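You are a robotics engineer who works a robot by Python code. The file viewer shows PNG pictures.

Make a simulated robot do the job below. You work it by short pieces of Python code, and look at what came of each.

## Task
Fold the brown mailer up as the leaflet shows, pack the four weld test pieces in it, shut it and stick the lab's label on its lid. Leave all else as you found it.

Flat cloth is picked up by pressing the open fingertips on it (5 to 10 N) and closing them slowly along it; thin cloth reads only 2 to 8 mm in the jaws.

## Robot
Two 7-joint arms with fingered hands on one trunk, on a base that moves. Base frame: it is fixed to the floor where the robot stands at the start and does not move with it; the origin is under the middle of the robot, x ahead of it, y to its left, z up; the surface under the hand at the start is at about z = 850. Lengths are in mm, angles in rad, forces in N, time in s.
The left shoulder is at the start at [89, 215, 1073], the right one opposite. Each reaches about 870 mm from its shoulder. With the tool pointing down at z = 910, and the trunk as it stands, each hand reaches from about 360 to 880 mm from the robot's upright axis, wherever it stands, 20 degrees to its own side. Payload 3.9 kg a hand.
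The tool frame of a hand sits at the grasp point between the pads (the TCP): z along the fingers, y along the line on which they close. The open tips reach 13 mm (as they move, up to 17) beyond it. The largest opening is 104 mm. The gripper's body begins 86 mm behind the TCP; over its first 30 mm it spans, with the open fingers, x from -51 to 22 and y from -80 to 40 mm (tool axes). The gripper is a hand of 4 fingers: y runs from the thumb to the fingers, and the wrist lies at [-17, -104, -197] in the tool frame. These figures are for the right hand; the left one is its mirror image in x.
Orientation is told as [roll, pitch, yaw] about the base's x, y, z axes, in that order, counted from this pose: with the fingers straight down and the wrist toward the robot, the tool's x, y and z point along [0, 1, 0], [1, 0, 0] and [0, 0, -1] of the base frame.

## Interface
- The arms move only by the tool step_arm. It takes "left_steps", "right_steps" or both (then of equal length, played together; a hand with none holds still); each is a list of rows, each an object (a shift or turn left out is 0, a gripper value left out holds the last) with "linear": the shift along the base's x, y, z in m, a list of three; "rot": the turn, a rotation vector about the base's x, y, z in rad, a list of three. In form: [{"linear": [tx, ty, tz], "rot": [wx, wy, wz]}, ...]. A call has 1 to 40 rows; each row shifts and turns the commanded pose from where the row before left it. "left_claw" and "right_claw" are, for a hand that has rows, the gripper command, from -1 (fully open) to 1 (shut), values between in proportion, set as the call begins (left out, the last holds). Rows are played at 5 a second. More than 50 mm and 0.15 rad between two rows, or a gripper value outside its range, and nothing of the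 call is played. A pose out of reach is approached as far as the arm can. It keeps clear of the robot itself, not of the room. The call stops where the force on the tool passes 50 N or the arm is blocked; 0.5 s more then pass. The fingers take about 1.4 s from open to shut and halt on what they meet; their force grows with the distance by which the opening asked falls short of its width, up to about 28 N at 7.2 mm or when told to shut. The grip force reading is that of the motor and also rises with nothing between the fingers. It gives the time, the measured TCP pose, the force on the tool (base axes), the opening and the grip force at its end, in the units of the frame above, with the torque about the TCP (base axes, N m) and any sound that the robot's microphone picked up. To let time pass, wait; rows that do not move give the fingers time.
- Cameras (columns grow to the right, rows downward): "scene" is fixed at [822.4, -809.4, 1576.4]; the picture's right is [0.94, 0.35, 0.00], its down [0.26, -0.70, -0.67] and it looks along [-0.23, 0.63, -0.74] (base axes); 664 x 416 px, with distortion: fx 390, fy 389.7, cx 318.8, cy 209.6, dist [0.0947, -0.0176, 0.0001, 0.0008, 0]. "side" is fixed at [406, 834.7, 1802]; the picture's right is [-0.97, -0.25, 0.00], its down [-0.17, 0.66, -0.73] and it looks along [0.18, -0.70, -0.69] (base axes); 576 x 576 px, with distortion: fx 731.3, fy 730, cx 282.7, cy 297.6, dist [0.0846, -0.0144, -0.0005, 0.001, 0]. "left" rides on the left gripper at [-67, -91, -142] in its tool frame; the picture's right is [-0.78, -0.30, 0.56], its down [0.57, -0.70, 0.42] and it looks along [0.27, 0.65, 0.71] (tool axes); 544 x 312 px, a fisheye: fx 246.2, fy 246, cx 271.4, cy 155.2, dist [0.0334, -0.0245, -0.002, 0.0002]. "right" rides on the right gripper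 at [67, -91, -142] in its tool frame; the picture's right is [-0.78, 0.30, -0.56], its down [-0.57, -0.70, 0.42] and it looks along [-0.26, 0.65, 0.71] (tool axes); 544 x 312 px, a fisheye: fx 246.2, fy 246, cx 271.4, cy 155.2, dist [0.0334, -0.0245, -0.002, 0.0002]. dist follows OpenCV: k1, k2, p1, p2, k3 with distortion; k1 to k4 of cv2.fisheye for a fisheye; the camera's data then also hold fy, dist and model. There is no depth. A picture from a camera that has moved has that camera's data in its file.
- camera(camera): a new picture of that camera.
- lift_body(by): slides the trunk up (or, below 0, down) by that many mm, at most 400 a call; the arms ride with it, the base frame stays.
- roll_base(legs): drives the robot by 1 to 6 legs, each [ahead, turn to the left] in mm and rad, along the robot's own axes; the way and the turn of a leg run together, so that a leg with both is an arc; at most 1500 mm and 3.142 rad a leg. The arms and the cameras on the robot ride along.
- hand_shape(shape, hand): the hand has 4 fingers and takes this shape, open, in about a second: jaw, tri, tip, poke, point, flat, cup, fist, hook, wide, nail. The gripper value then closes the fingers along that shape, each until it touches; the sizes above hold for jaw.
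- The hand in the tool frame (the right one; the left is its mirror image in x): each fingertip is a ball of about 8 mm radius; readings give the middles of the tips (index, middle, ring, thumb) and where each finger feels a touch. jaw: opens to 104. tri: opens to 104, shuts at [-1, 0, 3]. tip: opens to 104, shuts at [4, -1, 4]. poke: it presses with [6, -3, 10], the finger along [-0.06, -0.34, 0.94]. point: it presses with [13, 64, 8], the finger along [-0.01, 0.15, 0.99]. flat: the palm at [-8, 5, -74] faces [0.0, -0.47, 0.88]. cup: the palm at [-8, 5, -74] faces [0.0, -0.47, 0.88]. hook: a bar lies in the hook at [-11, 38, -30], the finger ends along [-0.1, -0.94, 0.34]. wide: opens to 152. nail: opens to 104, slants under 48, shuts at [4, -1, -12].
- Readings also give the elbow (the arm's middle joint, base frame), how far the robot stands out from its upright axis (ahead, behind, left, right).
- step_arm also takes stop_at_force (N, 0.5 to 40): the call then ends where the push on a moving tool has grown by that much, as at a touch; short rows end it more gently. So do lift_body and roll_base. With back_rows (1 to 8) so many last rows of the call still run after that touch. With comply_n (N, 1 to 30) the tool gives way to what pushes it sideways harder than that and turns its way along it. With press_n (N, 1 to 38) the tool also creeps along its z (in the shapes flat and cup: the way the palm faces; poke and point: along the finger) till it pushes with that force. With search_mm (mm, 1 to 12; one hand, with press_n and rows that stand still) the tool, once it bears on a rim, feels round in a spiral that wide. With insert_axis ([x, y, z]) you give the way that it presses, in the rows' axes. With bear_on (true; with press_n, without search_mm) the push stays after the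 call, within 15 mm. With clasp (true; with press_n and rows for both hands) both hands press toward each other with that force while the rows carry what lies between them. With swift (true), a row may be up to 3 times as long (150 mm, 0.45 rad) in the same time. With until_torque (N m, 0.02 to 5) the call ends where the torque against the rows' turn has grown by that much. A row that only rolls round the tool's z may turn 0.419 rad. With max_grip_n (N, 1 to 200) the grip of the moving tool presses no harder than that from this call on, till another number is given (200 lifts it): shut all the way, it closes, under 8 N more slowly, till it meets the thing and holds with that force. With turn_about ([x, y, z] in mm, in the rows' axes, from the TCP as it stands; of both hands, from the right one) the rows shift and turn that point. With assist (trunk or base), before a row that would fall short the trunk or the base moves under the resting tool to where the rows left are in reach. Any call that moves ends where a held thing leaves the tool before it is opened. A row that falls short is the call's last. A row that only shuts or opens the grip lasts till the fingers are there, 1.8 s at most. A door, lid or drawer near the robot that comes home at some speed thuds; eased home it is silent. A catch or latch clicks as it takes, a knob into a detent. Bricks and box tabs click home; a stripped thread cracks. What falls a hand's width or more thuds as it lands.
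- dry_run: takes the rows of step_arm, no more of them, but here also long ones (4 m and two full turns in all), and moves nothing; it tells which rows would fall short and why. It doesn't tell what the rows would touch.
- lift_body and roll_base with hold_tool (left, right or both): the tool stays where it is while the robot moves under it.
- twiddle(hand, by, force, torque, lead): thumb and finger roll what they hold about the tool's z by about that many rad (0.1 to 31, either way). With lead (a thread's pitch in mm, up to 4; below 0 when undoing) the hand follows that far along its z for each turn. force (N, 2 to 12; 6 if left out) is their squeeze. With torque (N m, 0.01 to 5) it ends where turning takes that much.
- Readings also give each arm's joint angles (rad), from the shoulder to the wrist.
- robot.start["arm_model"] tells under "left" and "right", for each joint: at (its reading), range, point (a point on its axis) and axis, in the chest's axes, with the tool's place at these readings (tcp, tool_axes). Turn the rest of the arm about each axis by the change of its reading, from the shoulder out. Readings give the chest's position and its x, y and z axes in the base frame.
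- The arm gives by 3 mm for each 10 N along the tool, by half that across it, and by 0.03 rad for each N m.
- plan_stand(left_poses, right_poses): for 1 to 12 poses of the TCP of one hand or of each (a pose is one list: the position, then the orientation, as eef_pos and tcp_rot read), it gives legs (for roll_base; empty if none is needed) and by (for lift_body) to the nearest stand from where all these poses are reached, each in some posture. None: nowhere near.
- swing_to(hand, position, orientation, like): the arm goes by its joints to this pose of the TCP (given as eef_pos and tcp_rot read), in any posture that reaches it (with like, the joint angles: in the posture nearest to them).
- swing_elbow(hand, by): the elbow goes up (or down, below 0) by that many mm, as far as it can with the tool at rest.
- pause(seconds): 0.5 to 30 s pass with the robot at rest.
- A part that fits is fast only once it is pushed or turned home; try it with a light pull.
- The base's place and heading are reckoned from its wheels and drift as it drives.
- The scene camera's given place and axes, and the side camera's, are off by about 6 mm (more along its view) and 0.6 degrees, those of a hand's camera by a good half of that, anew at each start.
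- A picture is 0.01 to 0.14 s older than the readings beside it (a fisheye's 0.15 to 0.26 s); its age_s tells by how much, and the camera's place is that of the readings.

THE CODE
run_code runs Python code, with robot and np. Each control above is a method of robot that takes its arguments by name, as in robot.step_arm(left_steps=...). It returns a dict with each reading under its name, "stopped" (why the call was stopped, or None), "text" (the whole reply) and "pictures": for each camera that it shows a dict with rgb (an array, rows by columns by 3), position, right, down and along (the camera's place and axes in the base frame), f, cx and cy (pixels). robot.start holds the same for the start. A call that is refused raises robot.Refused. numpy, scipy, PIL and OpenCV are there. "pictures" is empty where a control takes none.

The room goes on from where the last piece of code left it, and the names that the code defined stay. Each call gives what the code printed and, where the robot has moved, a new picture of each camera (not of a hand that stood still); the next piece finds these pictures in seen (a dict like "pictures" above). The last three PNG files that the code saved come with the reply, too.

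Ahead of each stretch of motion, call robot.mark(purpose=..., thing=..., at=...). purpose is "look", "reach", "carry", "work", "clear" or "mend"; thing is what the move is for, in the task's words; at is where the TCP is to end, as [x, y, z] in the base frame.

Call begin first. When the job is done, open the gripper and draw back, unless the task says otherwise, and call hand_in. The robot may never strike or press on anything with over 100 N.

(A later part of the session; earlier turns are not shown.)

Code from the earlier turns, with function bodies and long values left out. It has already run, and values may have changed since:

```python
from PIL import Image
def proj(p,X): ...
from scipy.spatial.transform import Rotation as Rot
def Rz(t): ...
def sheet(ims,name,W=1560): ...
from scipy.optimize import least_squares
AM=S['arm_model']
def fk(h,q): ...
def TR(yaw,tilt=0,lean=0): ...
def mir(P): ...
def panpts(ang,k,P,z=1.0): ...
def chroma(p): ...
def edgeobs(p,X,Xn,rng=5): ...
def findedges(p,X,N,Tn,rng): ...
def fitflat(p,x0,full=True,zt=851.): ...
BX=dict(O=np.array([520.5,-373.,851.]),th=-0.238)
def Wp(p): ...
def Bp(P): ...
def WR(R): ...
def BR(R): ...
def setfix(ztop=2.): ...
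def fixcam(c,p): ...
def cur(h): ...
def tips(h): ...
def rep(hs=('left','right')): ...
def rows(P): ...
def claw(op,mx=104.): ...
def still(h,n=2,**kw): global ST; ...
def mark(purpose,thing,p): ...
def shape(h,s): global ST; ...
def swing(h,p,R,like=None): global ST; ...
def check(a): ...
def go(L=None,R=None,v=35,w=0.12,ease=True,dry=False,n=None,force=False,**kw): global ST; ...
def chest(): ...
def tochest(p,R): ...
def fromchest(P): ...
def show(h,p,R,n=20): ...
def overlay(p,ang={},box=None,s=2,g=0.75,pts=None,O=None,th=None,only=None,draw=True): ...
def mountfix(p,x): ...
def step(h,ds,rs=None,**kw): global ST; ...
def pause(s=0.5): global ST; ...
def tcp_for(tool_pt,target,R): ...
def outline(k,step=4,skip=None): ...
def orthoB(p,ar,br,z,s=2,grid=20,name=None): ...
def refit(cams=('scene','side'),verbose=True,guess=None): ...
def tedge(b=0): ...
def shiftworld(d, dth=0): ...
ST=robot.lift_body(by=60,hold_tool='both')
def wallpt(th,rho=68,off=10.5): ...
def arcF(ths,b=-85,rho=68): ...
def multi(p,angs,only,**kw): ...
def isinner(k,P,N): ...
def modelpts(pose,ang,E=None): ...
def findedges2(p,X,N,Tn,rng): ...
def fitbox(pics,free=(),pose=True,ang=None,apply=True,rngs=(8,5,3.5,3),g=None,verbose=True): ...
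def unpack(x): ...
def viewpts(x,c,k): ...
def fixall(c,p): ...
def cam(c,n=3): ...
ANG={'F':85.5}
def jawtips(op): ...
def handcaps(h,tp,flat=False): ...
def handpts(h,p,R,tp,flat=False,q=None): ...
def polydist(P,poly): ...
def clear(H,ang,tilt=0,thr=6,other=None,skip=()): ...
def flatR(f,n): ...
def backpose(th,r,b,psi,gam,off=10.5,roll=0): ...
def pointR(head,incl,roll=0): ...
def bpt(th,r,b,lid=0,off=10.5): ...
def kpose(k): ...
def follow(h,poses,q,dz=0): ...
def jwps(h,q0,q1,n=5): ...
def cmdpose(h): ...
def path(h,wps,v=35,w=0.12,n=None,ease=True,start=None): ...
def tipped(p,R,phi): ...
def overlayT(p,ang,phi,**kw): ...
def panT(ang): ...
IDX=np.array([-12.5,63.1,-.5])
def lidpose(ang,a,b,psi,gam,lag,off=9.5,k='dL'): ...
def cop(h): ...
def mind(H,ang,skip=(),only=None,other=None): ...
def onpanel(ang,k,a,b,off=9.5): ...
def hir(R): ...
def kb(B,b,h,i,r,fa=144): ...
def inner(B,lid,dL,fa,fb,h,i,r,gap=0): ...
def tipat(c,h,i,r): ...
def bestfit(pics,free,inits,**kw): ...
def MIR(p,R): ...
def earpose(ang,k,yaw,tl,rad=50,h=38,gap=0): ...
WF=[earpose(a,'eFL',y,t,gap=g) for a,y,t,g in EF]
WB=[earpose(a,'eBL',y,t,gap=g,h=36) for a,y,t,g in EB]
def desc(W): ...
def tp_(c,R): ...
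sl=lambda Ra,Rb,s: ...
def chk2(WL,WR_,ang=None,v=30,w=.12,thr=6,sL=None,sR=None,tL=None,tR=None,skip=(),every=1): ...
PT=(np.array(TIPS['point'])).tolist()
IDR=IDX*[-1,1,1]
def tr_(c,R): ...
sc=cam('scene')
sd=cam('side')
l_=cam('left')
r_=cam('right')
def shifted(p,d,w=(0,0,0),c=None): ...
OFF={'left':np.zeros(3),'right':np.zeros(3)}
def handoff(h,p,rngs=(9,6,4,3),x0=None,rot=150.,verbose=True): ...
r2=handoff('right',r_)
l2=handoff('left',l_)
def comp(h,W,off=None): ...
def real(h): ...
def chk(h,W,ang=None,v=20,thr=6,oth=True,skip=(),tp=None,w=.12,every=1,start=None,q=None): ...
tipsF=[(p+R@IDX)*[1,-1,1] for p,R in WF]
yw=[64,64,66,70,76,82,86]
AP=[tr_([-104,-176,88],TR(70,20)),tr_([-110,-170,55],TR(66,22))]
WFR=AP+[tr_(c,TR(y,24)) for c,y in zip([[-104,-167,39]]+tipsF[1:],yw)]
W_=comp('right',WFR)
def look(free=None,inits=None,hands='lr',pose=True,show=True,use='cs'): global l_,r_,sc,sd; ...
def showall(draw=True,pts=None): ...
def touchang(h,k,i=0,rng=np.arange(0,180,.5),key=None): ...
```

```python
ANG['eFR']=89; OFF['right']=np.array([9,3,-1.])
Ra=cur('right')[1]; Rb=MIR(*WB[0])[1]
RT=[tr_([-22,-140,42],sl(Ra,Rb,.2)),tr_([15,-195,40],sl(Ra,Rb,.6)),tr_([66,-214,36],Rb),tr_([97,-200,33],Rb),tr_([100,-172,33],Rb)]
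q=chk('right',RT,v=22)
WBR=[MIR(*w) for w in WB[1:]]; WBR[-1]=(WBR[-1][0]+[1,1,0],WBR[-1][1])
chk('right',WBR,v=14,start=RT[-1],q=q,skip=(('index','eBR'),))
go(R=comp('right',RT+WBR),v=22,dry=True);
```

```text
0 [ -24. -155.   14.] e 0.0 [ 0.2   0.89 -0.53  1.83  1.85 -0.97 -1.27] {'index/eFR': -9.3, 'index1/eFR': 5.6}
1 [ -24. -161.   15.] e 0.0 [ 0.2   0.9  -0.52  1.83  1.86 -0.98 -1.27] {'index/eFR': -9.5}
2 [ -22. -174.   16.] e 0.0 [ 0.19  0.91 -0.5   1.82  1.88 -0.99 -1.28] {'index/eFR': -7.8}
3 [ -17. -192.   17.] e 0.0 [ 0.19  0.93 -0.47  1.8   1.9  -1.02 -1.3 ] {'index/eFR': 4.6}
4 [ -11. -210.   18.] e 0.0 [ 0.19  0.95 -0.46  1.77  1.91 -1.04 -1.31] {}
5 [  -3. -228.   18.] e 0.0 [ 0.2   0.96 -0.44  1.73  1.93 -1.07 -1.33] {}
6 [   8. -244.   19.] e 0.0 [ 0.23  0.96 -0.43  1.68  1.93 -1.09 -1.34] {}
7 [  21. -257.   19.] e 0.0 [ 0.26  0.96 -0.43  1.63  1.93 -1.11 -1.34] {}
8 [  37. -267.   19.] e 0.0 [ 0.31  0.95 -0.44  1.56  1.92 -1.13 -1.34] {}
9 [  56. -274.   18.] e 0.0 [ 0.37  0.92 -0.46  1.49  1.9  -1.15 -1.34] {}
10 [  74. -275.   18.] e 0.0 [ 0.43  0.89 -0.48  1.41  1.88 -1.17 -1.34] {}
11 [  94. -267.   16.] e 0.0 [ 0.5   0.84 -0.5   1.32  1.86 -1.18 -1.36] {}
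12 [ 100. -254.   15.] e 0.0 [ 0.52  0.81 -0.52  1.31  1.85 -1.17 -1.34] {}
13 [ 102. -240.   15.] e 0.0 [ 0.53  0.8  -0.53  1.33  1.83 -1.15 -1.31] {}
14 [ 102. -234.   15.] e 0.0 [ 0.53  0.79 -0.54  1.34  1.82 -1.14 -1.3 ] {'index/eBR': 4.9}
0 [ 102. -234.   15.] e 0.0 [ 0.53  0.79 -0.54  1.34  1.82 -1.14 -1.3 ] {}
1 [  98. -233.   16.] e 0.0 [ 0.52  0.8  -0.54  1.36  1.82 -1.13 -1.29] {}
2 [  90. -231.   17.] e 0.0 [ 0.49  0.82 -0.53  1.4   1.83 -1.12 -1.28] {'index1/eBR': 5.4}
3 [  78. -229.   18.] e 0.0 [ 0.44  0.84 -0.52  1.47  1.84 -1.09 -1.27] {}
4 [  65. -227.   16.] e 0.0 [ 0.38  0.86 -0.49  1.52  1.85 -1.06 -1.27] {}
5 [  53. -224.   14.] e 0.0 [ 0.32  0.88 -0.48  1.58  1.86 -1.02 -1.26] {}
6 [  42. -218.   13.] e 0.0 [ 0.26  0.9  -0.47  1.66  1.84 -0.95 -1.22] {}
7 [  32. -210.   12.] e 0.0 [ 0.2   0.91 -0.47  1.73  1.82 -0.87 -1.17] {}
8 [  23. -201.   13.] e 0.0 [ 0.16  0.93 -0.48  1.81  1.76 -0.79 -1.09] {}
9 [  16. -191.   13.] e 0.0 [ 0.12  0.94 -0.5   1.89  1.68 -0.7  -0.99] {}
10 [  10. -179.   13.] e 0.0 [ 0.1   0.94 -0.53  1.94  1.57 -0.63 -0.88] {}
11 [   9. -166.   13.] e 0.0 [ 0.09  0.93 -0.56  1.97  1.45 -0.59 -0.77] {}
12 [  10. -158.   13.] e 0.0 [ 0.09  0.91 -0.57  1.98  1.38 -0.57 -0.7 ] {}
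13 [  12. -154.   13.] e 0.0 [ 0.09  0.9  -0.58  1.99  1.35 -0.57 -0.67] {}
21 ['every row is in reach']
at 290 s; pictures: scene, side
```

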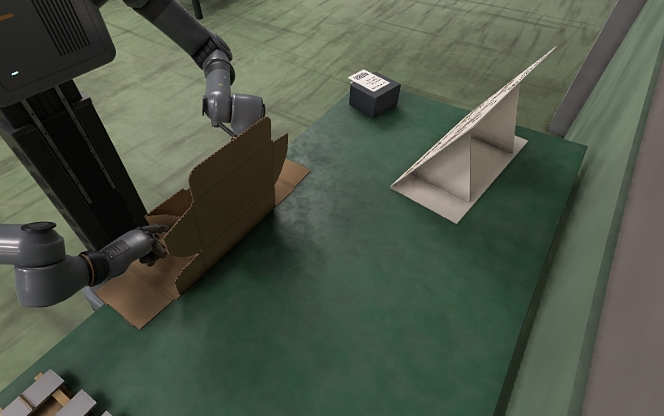

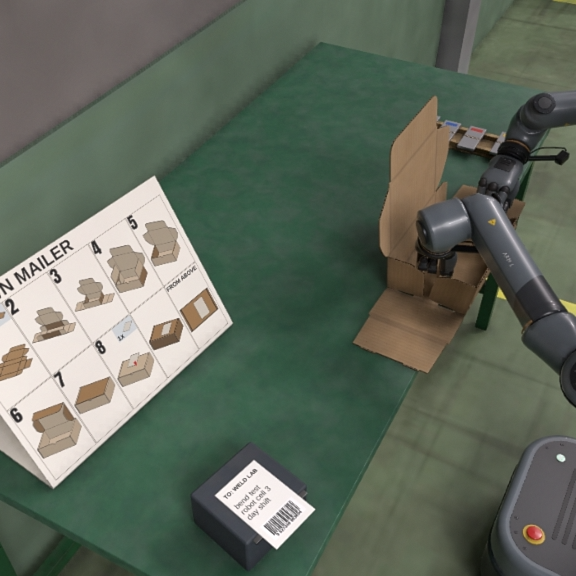

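```python
RT=[tr_([-22,-140,42],sl(Ra,Rb,.2)),tr_([15,-195,40],sl(Ra,Rb,.6)),tr_([68,-215,36],Rb),tr_([101,-201,34],Rb),tr_([103,-172,34],Rb)]
W_=comp('right',RT); mark('reach','back-right ear of the mailer',W_[-1][0]); go(R=W_,v=22)
rx=cam('right'); rx=handoff('right',rx); print(real('right')[0]+real('right')[1]@IDR)
if np.linalg.norm(OFF['right']-[9,3,-1])>8: OFF['right']=np.array([9,3,-1.])
W_=comp('right',WBR); mark('work','back-right ear of the mailer',W_[-1][0]); go(R=W_,v=14)
rep(); ANG['eBR']=122
look(['F','B','lid'],[{'B':b} for b in (84,87,90,93)])
touchang('right','eBR',rng=np.arange(90,150,.5))
Image.fromarray(overlay(rx,{**ANG,'eBR':0},s=2)).save('b.png')
```

```text
right real-read [6.4 2.4 3. ] [-0.01 -0.47 -0.28] med 0.19 114
[ 101.8  -175.61   38.49]
t 297.0 stopped: None
left p [-5.2  73.08 14.3 ] rpy [ -0.17   5.39 -70.26] F [-1.35  1.19 17.7 ] open 96.0 grip 0.0 q [0.22, 0.63, -0.56, 1.98, 0.91, -1.27, -0.47] elb [-315.72  340.34  194.8 ]
   tips [[3.5, 9.0, 8.4], [4.9, 78.4, 70.9], [21.7, 86.9, 75.8], [-11.5, 36.4, 36.7]]
right p [   5.21 -157.12   11.  ] rpy [  0.   -21.72  60.09] F [-0.83 -1.15  0.3 ] open 95.9 grip 0.0 q [0.1, 0.94, -0.62, 2.01, 1.35, -0.52, -0.65] elb [-358.22 -482.34  247.1 ]
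   tips [[22.5, -99.2, 34.4], [1.2, -186.1, 60.2], [15.2, -200.1, 65.0], [-1.3, -132.6, 46.5]]
  > left_still pressing with: 18
  > left_touch: [[-16.4, 67.1, 5.9], -, -, -]
  > right_touch: [[8.7, 70.4, 5.8], -, -, -]
  > right joints allow a turn about the tool's z of: [1.396, -4.538]
pose [ 0.21 -0.1 ] 0.01 deg; {'F': (77.7, 0.2), 'B': (87.5, 0.2), 'lid': (-0.3, 0.3)} med 0.18 n 452 {'F': 47, 'B': 16, 'lid': 10}
left real-read [-0.6  3.1 -1.9] [-0.5  -1.05  0.4 ] med 0.16 103
right real-read [ 6.5  3.2 -0.4] [0.04 0.19 0.06] med 0.15 174
touch [ 37.67 -90.92  31.23] eBR 124.0 [ 105.04 -164.85    0.18]
at 297 s; pictures: scene, right, left, side, a.png, b.png
```

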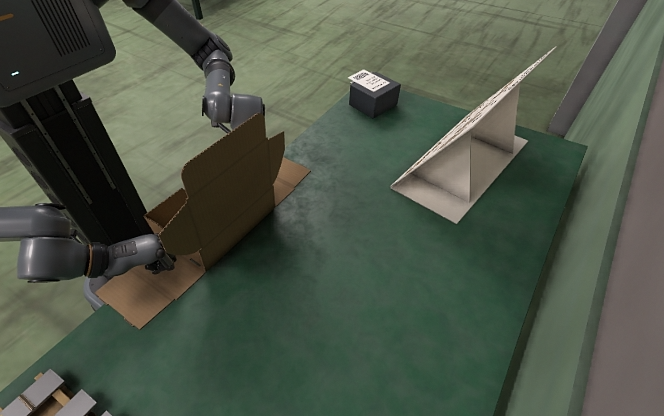

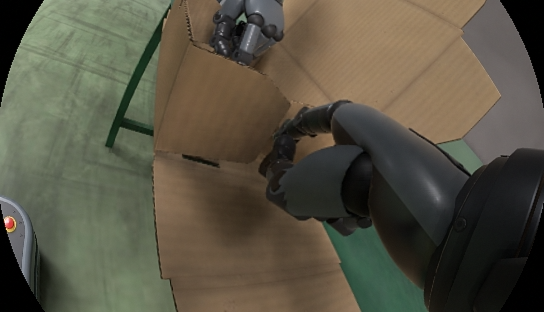

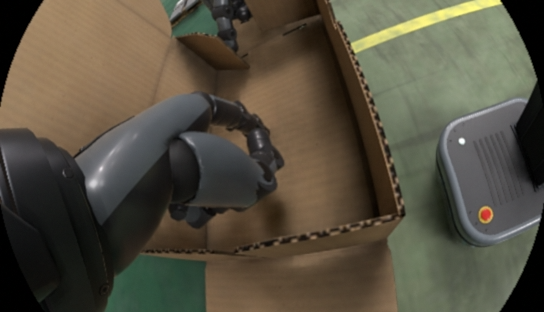

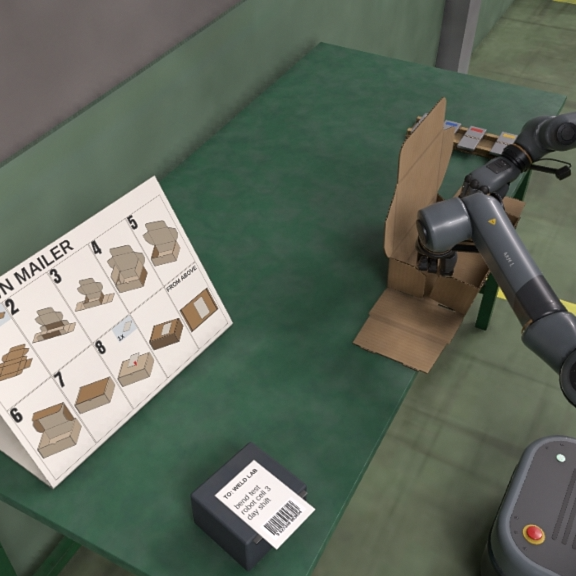

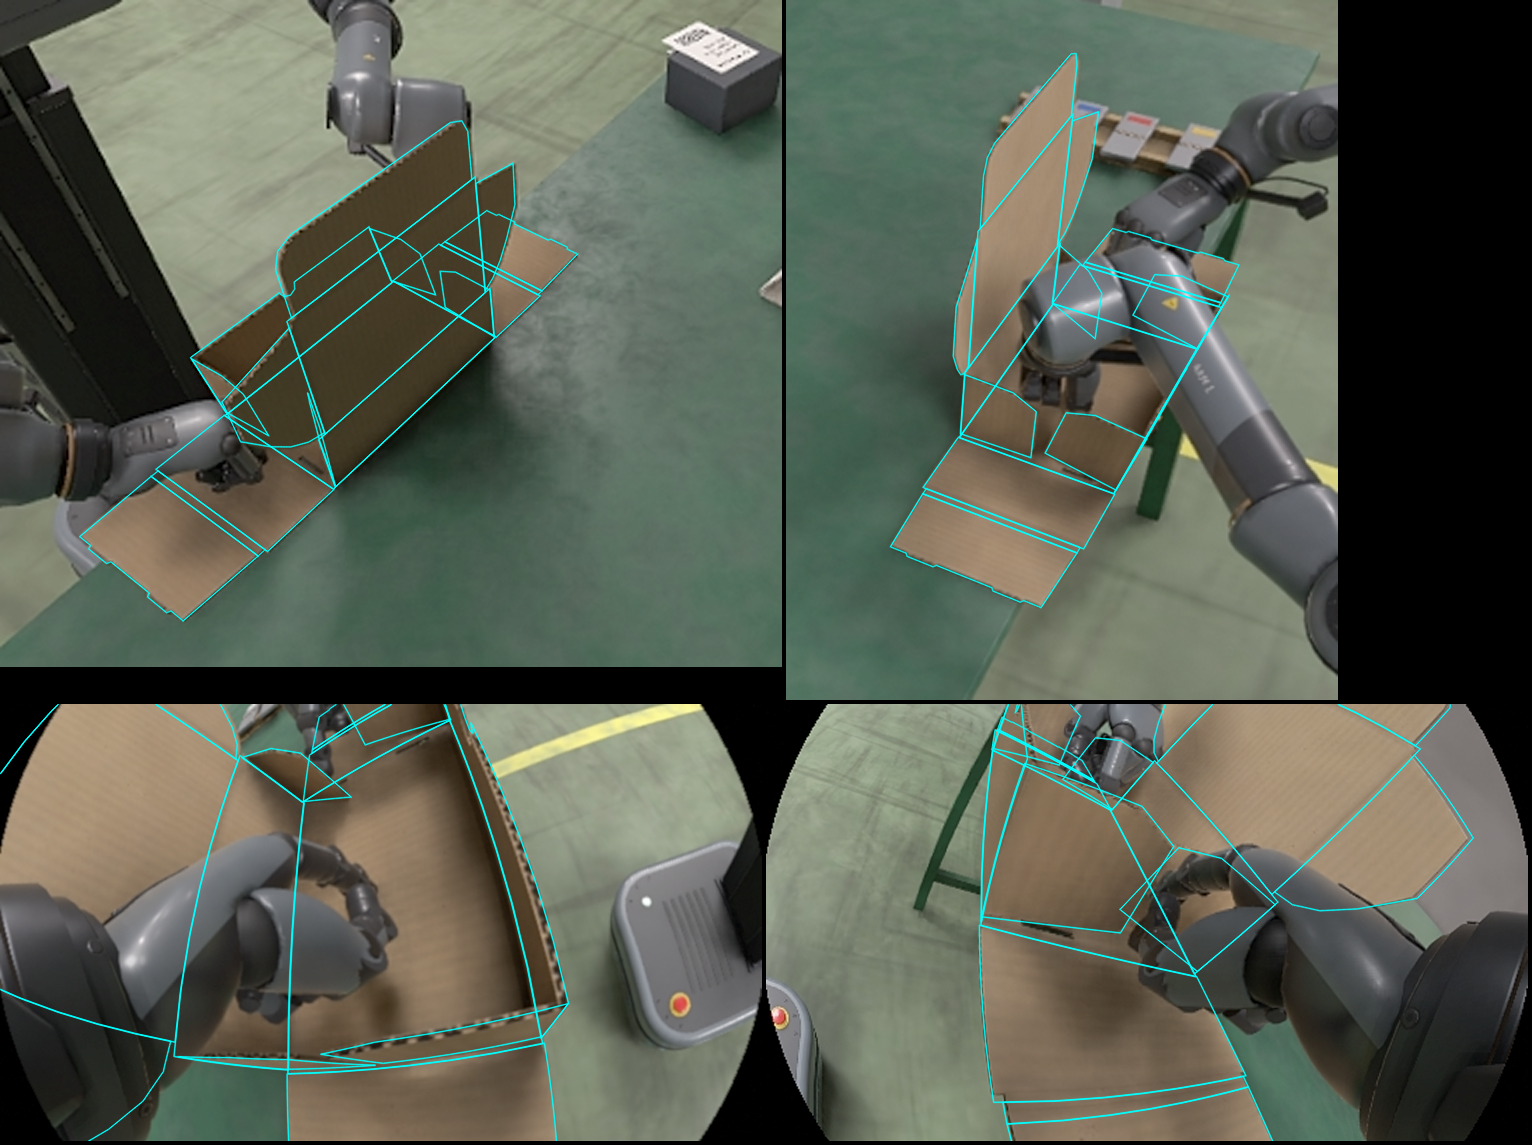

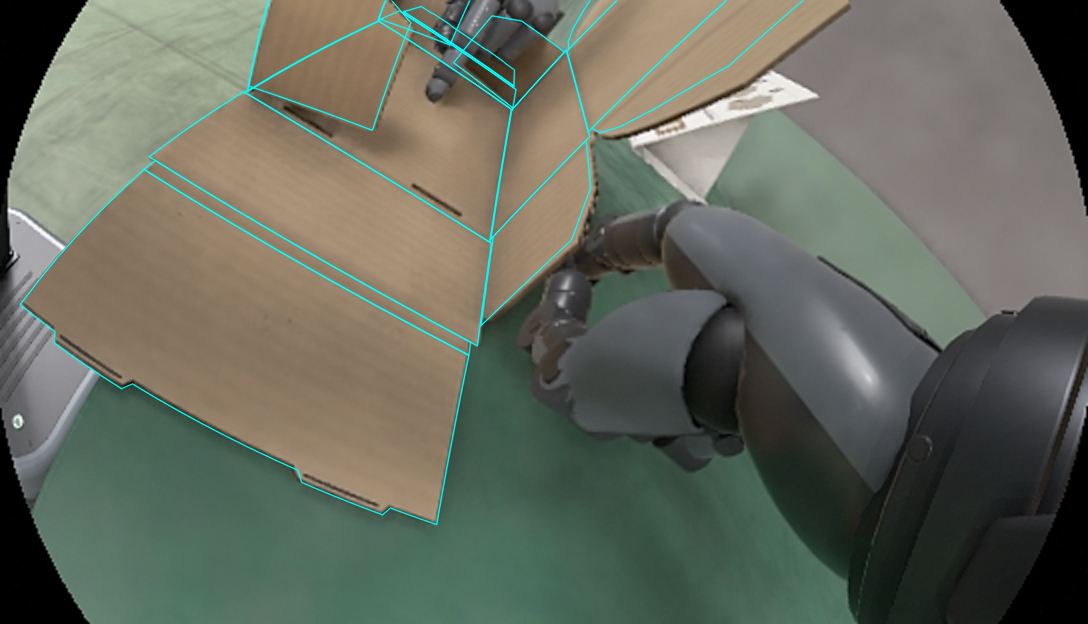

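```python
ANG.update(eBR=88,B=85)
def sideang(s,flex=1.0):
    # outer angle s, spine flex
    return dict(SR=s,TR=14*flex,IR=11*flex)
def onI(ang,a,r,side='R',off=10):
    sg=-1 if side=='R' else 1
    return onpanel({**ANG,**ang},'I'+side,a,sg*(205.5+r),off=off)
q0=ST['right_joint angles']
for nm,c in [('nudge',[-88,-95,60]),('under',[-57,-255,-13])]:
  for yaw in (15,35,55):
    for tl in (45,60):
      for ln in (-30,0,30):
        p,R=tr_(c,TR(yaw,tl,ln)); F=follow('right',path('right',[(p,R)],60,.3),q0); q,e,pts=F[-1]
        f=R@np.array([-.01,.15,.99])
        print(nm,yaw,tl,ln,'e',round(e,1),q.round(2),'incl',round(np.degrees(np.arcsin(-f[2]))),'head',round(np.degrees(np.arctan2(f[1],f[0]))),'elb',pts[3].round(0),clear(handpts('right',p,R,PT,q=pts),{**ANG,'F':90},thr=4))
print(AM['right']['range'])
```

```text
nudge 15 45 -30 e 0.0 [-1.1  -0.21 -0.75  2.02  0.31  0.49 -1.21] incl 30 head -20 elb [-634. -140.  265.] {'index/F': 1.5}
nudge 15 45 0 e 0.0 [-0.91  0.18 -0.62  2.19  0.49  0.14 -0.73] incl 36 head 14 elb [-636. -265.  230.] {'index/F': 1.5}
nudge 15 45 30 e 0.0 [-0.28  1.02 -0.94  2.16  1.14  0.49 -0.39] incl 30 head 49 elb [-464. -490.  256.] {'index/F': 1.5}
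nudge 15 60 -30 e 0.0 [-0.86 -0.12 -0.7   1.77  0.31  0.84 -1.  ] incl 17 head -17 elb [-606. -182.  216.] {'index/F': 1.5}
nudge 15 60 0 e 0.0 [-0.61  0.47 -0.78  1.98  0.74  0.66 -0.77] incl 21 head 14 elb [-570. -358.  199.] {'index/F': 1.5}
nudge 15 60 30 e 0.0 [-0.63  0.14 -0.1   1.87  2.23 -0.87 -1.91] incl 18 head 46 elb [-566. -284.  177.] {'index/F': 1.5}
nudge 35 45 -30 e 0.0 [-0.92  0.13 -0.64  2.13  0.3   0.28 -0.95] incl 30 head 0 elb [-636. -247.  231.] {'index/F': 1.5}
nudge 35 45 0 e 0.0 [-0.58  0.76 -0.63  2.24  0.96  0.16 -0.74] incl 36 head 34 elb [-549. -434.  235.] {'index/F': 1.5}
nudge 35 45 30 e 0.0 [-0.45  0.58 -0.22  1.99  2.09 -0.76 -1.39] incl 30 head 69 elb [-516. -405.  195.] {'index/F': 1.5}
nudge 35 60 -30 e 0.0 [-0.67  0.34 -0.75  1.92  0.56  0.71 -0.94] incl 17 head 3 elb [-586. -320.  196.] {'index/F': 1.5}
nudge 35 60 0 e 0.0 [-0.22  0.93 -1.04  2.    0.94  0.75 -0.6 ] incl 21 head 34 elb [-456. -473.  234.] {'index/F': 1.5}
nudge 35 60 30 e 0.0 [-0.39  0.37 -0.14  1.73  2.27 -1.05 -1.74] incl 18 head 66 elb [-500. -356.  165.] {'index/F': 1.5}
nudge 55 45 -30 e 0.0 [-0.62  0.68 -0.65  2.2   0.73  0.26 -0.94] incl 30 head 20 elb [-563. -414.  228.] {'index/F': 1.5}
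nudge 55 45 0 e 0.0 [-0.49  0.64 -0.24  2.12  1.95 -0.6  -1.58] incl 36 head 54 elb [-525. -419.  209.] {'index/F': 1.5}
nudge 55 45 30 e 0.0 [-0.16  0.67 -0.28  1.77  2.18 -1.07 -1.36] incl 30 head 89 elb [-430. -432.  192.] {'index/F': 1.5}
nudge 55 60 -30 e 0.0 [-0.34  0.81 -0.94  1.97  0.81  0.76 -0.82] incl 17 head 23 elb [-488. -449.  218.] {'index/F': 1.5}
nudge 55 60 0 e 0.0 [-0.46  0.35 -0.12  1.85  2.19 -0.95 -1.93] incl 21 head 54 elb [-522. -350.  171.] {'index/F': 1.5}
nudge 55 60 30 e 0.0 [-0.11  0.49 -0.22  1.5   2.3  -1.31 -1.64] incl 18 head 86 elb [-415. -388.  165.] {'index/F': 1.5, 'ring/SR': 1.5, 'palm/IR': -7.1, 'cuff/IR': -3.3}
under 15 45 -30 e 0.0 [-0.8  -0.   -0.33  1.88  0.43  0.44 -0.89] incl 30 head -20 elb [-601. -228.  201.] {'index/IR': 1.0}
under 15 45 0 e 0.0 [-0.57  0.81 -0.57  1.95  1.06  0.51 -0.61] incl 36 head 14 elb [-540. -448.  243.] {'index/IR': -0.6}
under 15 45 30 e 0.0 [-0.48  0.41  0.09  1.63  2.25 -0.92 -1.62] incl 30 head 49 elb [-526. -369.  180.] {'index/IR': 0.3}
under 15 60 -30 e 0.0 [-0.59  0.24 -0.5   1.63  0.67  0.91 -0.85] incl 17 head -17 elb [-560. -302.  176.] {}
under 15 60 0 e 0.0 [-0.29  0.85 -0.92  1.66  1.01  1.02 -0.48] incl 21 head 14 elb [-473. -459.  223.] {'index/IR': 3.8}
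under 15 60 30 e 0.0 [-0.32  0.29  0.19  1.3   2.37 -1.23 -1.93] incl 18 head 46 elb [-481. -343.  155.] {}
under 35 45 -30 e 0.0 [-0.63  0.64 -0.49  1.9   0.81  0.53 -0.85] incl 30 head 0 elb [-564. -407.  223.] {'index/IR': 1.1}
under 35 45 0 e 0.0 [-0.55  0.41  0.09  1.78  2.13 -0.78 -1.84] incl 36 head 34 elb [-546. -367.  189.] {'index/IR': -1.5}
under 35 45 30 e 0.0 [-0.23  0.59 -0.    1.36  2.28 -1.22 -1.6 ] incl 30 head 69 elb [-449. -420.  186.] {'ring1/table': -0.3, 'ring/table': 1.2, 'index/IR': -1.0}
under 35 60 -30 e 0.0 [-0.37  0.73 -0.79  1.63  0.89  1.01 -0.71] incl 17 head 3 elb [-498. -431.  207.] {}
under 35 60 0 e 0.0 [-0.41  0.25  0.21  1.46  2.31 -1.12 -2.12] incl 21 head 34 elb [-506. -331.  159.] {'index/IR': 3.7}
under 35 60 30 e 0.0 [-0.06  0.46  0.07  0.99  2.35 -1.52 -1.86] incl 18 head 66 elb [-398. -389.  165.] {'ring1/table': -4.0, 'ring/table': -2.5}
under 55 45 -30 e 0.0 [-0.56  0.29  0.16  1.77  2.14 -0.83 -2.26] incl 30 head 20 elb [-550. -337.  179.] {'index/IR': 0.3}
under 55 45 0 e 0.0 [-0.31  0.6   0.03  1.54  2.2  -1.09 -1.84] incl 36 head 54 elb [-474. -421.  192.] {'ring1/table': 0.8, 'ring/table': 2.3, 'index/IR': -3.5}
under 55 45 30 e 0.0 [ 0.11  0.65 -0.15  1.    2.24 -1.57 -1.64] incl 30 head 89 elb [-349. -428.  196.] {'palm/table': -15.0, 'cuff/table': 0.5, 'wrist/table': -6.7, 'fore/table': 3.7, 'middle/table': -5.8, 'ring1/table': -10.5, 'ring/table': -9.0, 'middle1/table': -7.3, 'index/IR': -0.9}
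under 55 60 -30 e 0.0 [-0.42  0.16  0.27  1.46  2.31 -1.15 -2.41] incl 17 head 23 elb [-509. -308.  155.] {}
under 55 60 0 e 0.0 [-0.17  0.45  0.11  1.18  2.32 -1.39 -2.06] incl 21 head 54 elb [-432. -387.  165.] {'ring1/table': 0.8, 'ring/table': 2.3, 'index/IR': 3.6}
under 55 60 30 e 3.8 [ 0.42  0.42  0.33  0.36  1.81 -1.96 -1.95] incl 18 head 86 elb [-261. -375.  201.] {'palm/table': -15.0, 'cuff/table': -4.7, 'wrist/table': -12.4, 'fore/table': 0.9, 'middle/table': -7.2, 'ring1/table': -10.5, 'ring/table': -9.0, 'middle1/table': -8.7}
[[-1.15192, 2.96706], [-0.40143, 2.56563], [-2.56563, 2.56563], [0.03491, 2.51327], [-2.86234, 2.86234], [-2.00713, 2.00713], [-3.00197, 3.00197]]
at 297 s; pictures: none, as the robot has not moved
```

```python
OFF['right']=np.array([7,3,0.])
Ra=cur('right')[1]; Rn=TR(56,42)
N1=[tr_([20,-138,42],TR(60,25)),tr_([-30,-152,52],TR(60,32)),tr_([-98,-146,60],TR(58,40)),tr_([-114,-112,62],Rn),tr_([-103,-96,62],Rn),tr_([-89,-94,62],Rn)]
q=chk('right',N1,v=20)
Ru=TR(38,57)
N2=[tr_([-104,-108,60],Rn),tr_([-112,-170,35],TR(48,48)),tr_([-104,-240,-16],Ru),tr_([-80,-246,-22],Ru),tr_([-58,-246,-20],Ru)]
print(); q=chk('right',N2,v=20,start=N1[-1],q=q,ang={**ANG,'F':86})
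LF=[(12,-57,40,57,.5),(25,-52,48,55,1),(45,-34,65,50,1),(65,-20,82,45,1),(82,-14,90,42,1),(90,-14,90,40,1.6)]
LA=[sideang(s,f) for s,a,y,t,f in LF]
LW=[tr_(onI(A_,a,46 if s<60 else 52),TR(y,t)) for (s,a,y,t,f),A_ in zip(LF,LA)]
for (p,R),A_ in zip(LW,LA):
    q,e,pts=follow('right',[(p,R)],q)[0]
    print((p+R@IDR).round(0),q.round(2),round(e,1),clear(handpts('right',p,R,PT,q=pts),{**ANG,'F':86,**A_},thr=8))
go(R=comp('right',N1+N2+LW),v=30,dry=True);
```

```text
0 [  12. -154.   11.] e 0.0 [ 0.12  0.93 -0.63  1.98  1.35 -0.53 -0.65] {'thumb/eBR': -0.0, 'index/eBR': -9.5, 'index1/eBR': -1.7}
1 [  12. -161.   12.] e 0.0 [ 0.11  0.94 -0.61  1.98  1.39 -0.53 -0.69] {'index/eBR': -8.0, 'index1/eBR': 5.1}
2 [  10. -175.   13.] e 0.0 [ 0.08  0.96 -0.56  1.98  1.5  -0.54 -0.78] {'index/eBR': -8.9}
3 [   4. -191.   14.] e 0.0 [ 0.03  0.98 -0.5   1.98  1.61 -0.55 -0.9 ] {'index/eBR': 4.9}
4 [  -5. -198.   16.] e 0.0 [-0.03  0.97 -0.43  1.99  1.7  -0.57 -1.01] {}
5 [ -24. -202.   17.] e 0.0 [-0.13  0.96 -0.36  2.02  1.79 -0.58 -1.12] {}
6 [ -44. -204.   18.] e 0.0 [-0.23  0.93 -0.29  2.04  1.86 -0.61 -1.23] {}
7 [ -63. -204.   18.] e 0.0 [-0.31  0.91 -0.24  2.07  1.92 -0.62 -1.31] {}
8 [ -83. -201.   19.] e 0.0 [-0.4   0.87 -0.19  2.1   1.96 -0.63 -1.4 ] {}
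9 [-101. -198.   19.] e 0.0 [-0.47  0.83 -0.16  2.12  2.   -0.65 -1.48] {}
10 [-114. -193.   19.] e 0.0 [-0.52  0.79 -0.14  2.14  2.04 -0.67 -1.54] {}
11 [-124. -178.   19.] e 0.0 [-0.56  0.77 -0.16  2.17  2.02 -0.64 -1.56] {}
12 [-130. -159.   19.] e 0.0 [-0.57  0.75 -0.21  2.2   1.99 -0.59 -1.57] {}
13 [-121. -143.   19.] e 0.0 [-0.52  0.75 -0.27  2.2   1.94 -0.53 -1.53] {}
14 [-110. -140.   19.] e 0.0 [-0.48  0.75 -0.29  2.18  1.92 -0.52 -1.5 ] {'index/F': -4.3, 'index/eFR': 6.0}
15 [-105. -140.   19.] e 0.0 [-0.46  0.75 -0.29  2.17  1.92 -0.52 -1.49] {'index/F': -9.8, 'index/eFR': 1.6}

0 [-105. -140.   19.] e 0.0 [-0.46  0.75 -0.29  2.17  1.92 -0.52 -1.49] {'index/F': -0.9}
1 [-109. -143.   19.] e 0.0 [-0.48  0.75 -0.28  2.18  1.93 -0.53 -1.5 ] {'index/F': 3.6}
2 [-118. -151.   18.] e 0.0 [-0.52  0.75 -0.24  2.18  1.96 -0.56 -1.54] {}
3 [-124. -166.   14.] e 0.0 [-0.58  0.69 -0.18  2.15  2.03 -0.62 -1.63] {}
4 [-128. -182.    5.] e 0.0 [-0.62  0.63 -0.12  2.1   2.09 -0.69 -1.72] {}
5 [-130. -199.   -5.] e 0.0 [-0.64  0.57 -0.07  2.04  2.15 -0.75 -1.81] {}
6 [-131. -214.  -15.] e 0.0 [-0.64  0.51 -0.02  1.97  2.2  -0.82 -1.88] {}
7 [-130. -229.  -28.] e 0.0 [-0.63  0.46  0.02  1.88  2.25 -0.89 -1.95] {}
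8 [-129. -245.  -43.] e 0.0 [-0.61  0.41  0.06  1.78  2.29 -0.96 -2.02] {}
9 [-127. -258.  -56.] e 0.0 [-0.58  0.37  0.09  1.68  2.32 -1.02 -2.08] {}
10 [-124. -268.  -67.] e 0.0 [-0.55  0.33  0.12  1.59  2.35 -1.08 -2.13] {}
11 [-114. -275.  -73.] e 0.0 [-0.5   0.32  0.14  1.53  2.36 -1.09 -2.14] {}
12 [ -95. -277.  -75.] e 0.0 [-0.45  0.33  0.14  1.49  2.35 -1.08 -2.13] {}
13 [ -82. -277.  -74.] e 0.0 [-0.42  0.33  0.13  1.47  2.34 -1.07 -2.12] {}
14 [ -77. -277.  -73.] e 0.0 [-0.41  0.33  0.13  1.47  2.34 -1.06 -2.11] {}
[ -57. -250.   29.] [-0.48  0.41  0.13  1.66  2.35 -1.   -1.99] 0.0 {'index/IR': 1.0}
[ -52. -234.   67.] [-0.45  0.54  0.1   1.78  2.32 -0.98 -1.84] 0.0 {'index/IR': 1.0}
[ -34. -205.  102.] [-0.24  0.72  0.01  1.78  2.26 -1.08 -1.62] 0.0 {'index/IR': 1.0}
[ -20. -165.  131.] [ 0.04  0.79 -0.13  1.7   2.19 -1.25 -1.48] 0.0 {'index/IR': 1.0}
[ -14. -125.  139.] [ 0.2   0.76 -0.24  1.67  2.13 -1.3  -1.42] 0.0 {'index/IR': 1.0}
[-14. -92. 133.] [ 0.22  0.74 -0.3   1.72  2.06 -1.22 -1.36] 0.0 {'index/IR': 1.0}
32 ['every row is in reach']
at 297 s; pictures: scene, side
```

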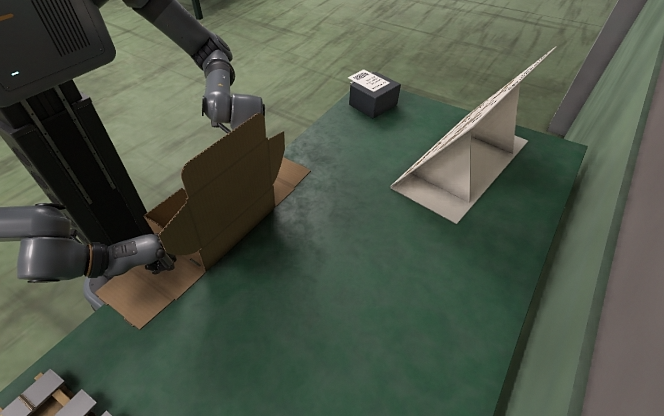

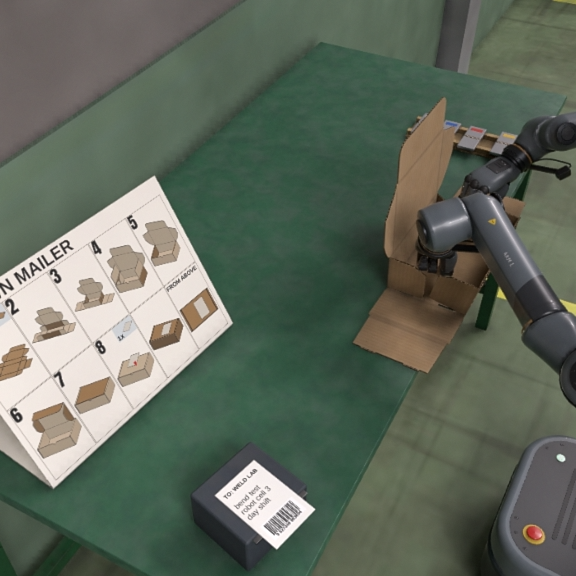

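```python
print(tedge(-246),tedge(246))
W_=comp('right',N1); mark('work','front wall of the mailer',W_[-1][0]); go(R=W_,v=20)
print(np.array(ST['right_ft_force'])@Rz(BX['th']),ST.get('right_touch'))
look(['F','B','lid'],[{'F':f} for f in (80,84,88,91)],hands='r',show=False)
W_=comp('right',N2[:-1],[7,3,0]); mark('reach','right side wall of the mailer',W_[-1][0]); go(R=W_,v=24)
rep(['right'])
look(['F','B','lid'],[{'F':f} for f in (80,84,88)],hands='r',show=False)
t=real('right')[0]+real('right')[1]@np.array(ST['right_fingertips'][0]); print(t); showall(pts=[t])
```

```text
-34.16663562258152 -47.97407957005886
[-1.2  -0.53  0.6 ] [[9.0, 69.8, 6.9], None, None, None]
pose [-0.3   0.02] -0.04 deg; {'F': (80.8, 0.4), 'B': (83.5, 0.2), 'lid': (0.0, 0.3)} med 0.16 n 450 {'F': 47, 'B': 17, 'lid': 7}
right real-read [6.2 6.3 0.2] [ 0.01  0.78 -0.15] med 0.12 233
t 303.2 stopped: None
right p [-107.06 -278.42  -74.1 ] rpy [  0.34 -57.07  37.55] F [-0.37  0.21 -0.1 ] open 95.9 grip 0.0 q [-0.48, 0.36, 0.12, 1.5, 2.4, -1.08, -2.15] elb [-526.4  -354.67  174.7 ]
   tips [[-88.3, -246.5, -20.9], [-140.2, -318.2, -49.7], [-134.0, -337.6, -48.8], [-122.6, -268.0, -34.6]]
  > left_still pressing with: 18
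  > left_touch: [[-16.2, 67.7, 6.0], -, -, -]
  > right joints allow a turn about the tool's z of: [1.92, -1.92]
pose [0.13 0.02] 0.03 deg; {'F': (80.7, 0.4), 'B': (83.5, 0.2), 'lid': (-0.0, 0.3)} med 0.18 n 468 {'F': 50, 'B': 17, 'lid': 7}
right real-read [ 1.4 -0.  -1.8] [-0.01  0.   -0.01] med 0.05 5
[ -87.19 -246.45  -22.72]
at 303 s; pictures: scene, right, left, side, a.png
```

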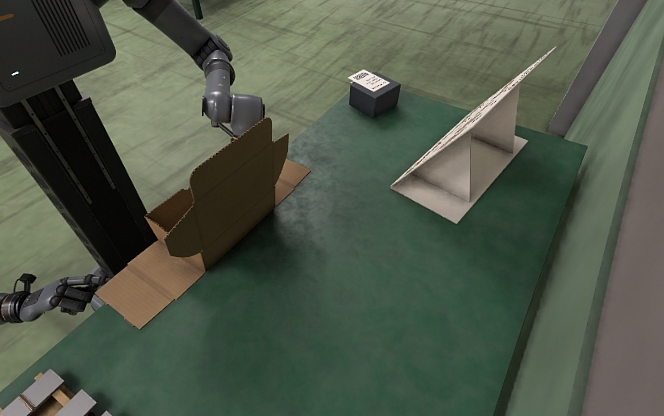

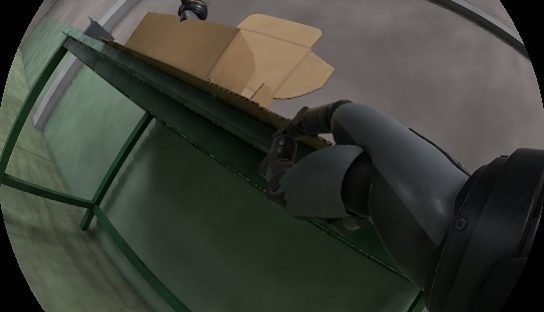

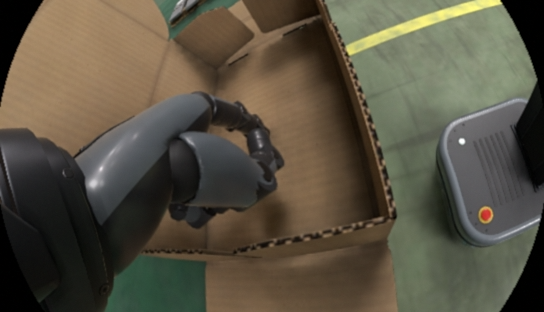

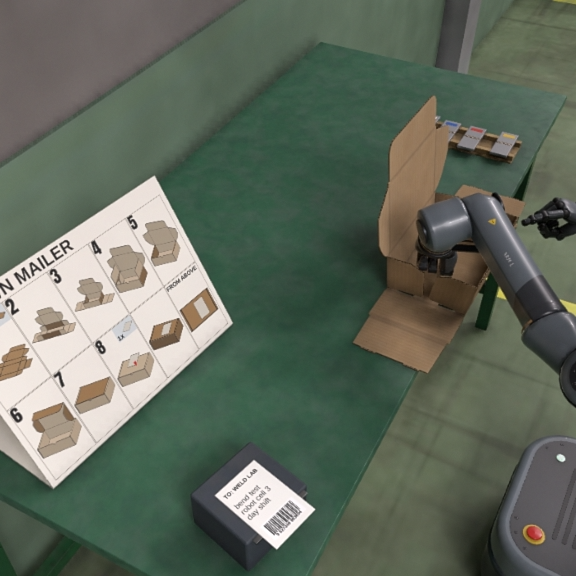

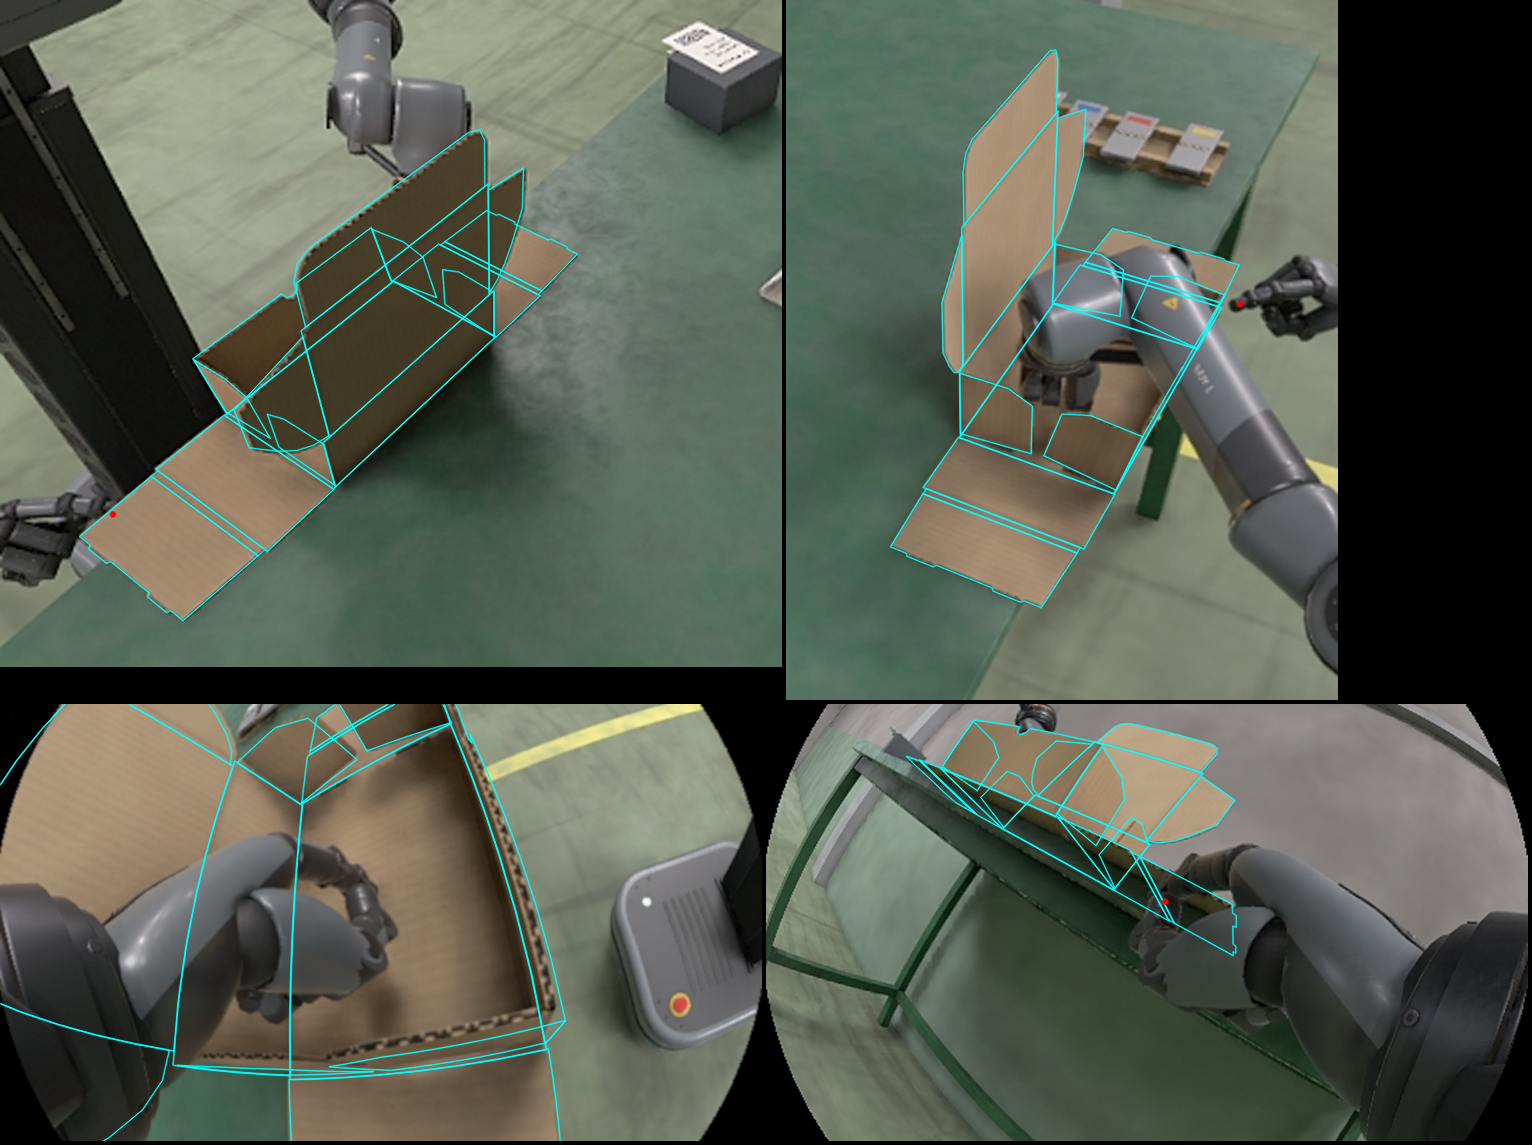

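```python
LW0=[tr_([-56,-246,-19],Ru),tr_([-54,-249,5],Ru)]+LW
W_=[(p-(np.array([1,0,-2])+(np.array([4,3,2]))*i/(len(LW0)-1)),R) for i,(p,R) in enumerate(LW0)]
mark('work','right side wall of the mailer',W_[-1][0]); go(R=W_,v=16,w=.1)
rep()
ANG.update(LA[-1])
look(['F','B','SR','TR','IR'],[{'SR':s,'TR':t,'IR':i} for s in (80,85,90) for t,i in ((10,8),(15,15),(22,18),(30,25),(40,10))],hands='',show=False)
showall()
```

```text
t 308.5 stopped: None
left p [-5.19 72.95 15.5 ] rpy [ -0.11   5.44 -70.25] F [-0.86  0.91 17.2 ] open 95.9 grip 0.0 q [0.22, 0.63, -0.56, 1.98, 0.91, -1.27, -0.47] elb [-315.89  340.89  194.  ]
   tips [[2.8, 9.9, 9.0], [4.8, 78.2, 72.1], [21.7, 86.7, 77.0], [-11.5, 36.3, 37.9]]
right p [  -5.72 -144.55   92.5 ] rpy [  0.11 -40.45  90.17] F [-0.41 -1.97 -0.2 ] open 95.9 grip 0.0 q [0.23, 0.79, -0.33, 1.72, 2.12, -1.2, -1.39] elb [-320.27 -451.23  224.1 ]
   tips [[-18.6, -97.4, 132.0], [5.5, -186.0, 130.3], [24.7, -192.3, 133.2], [-23.6, -138.9, 131.9]]
  > left_still pressing with: 18
  > left_touch: [[-15.8, 67.5, 5.5], -, -, -]
  > right_touch: [[13.8, 68.1, 6.1], -, -, -]
  > right joints allow a turn about the tool's z of: [0.873, -2.269]
pose [-0.36 -0.53] -0.19 deg; {'F': (77.4, 0.2), 'B': (82.1, 0.1), 'SR': (90.4, 0.7), 'TR': (32.6, 11.2), 'IR': (4.3, 11.5)} med 0.16 n 404 {'F': 25, 'B': 14, 'SR': 11, 'TR': None, 'IR': 42}
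at 308 s; pictures: scene, right, left, side, a.png
```

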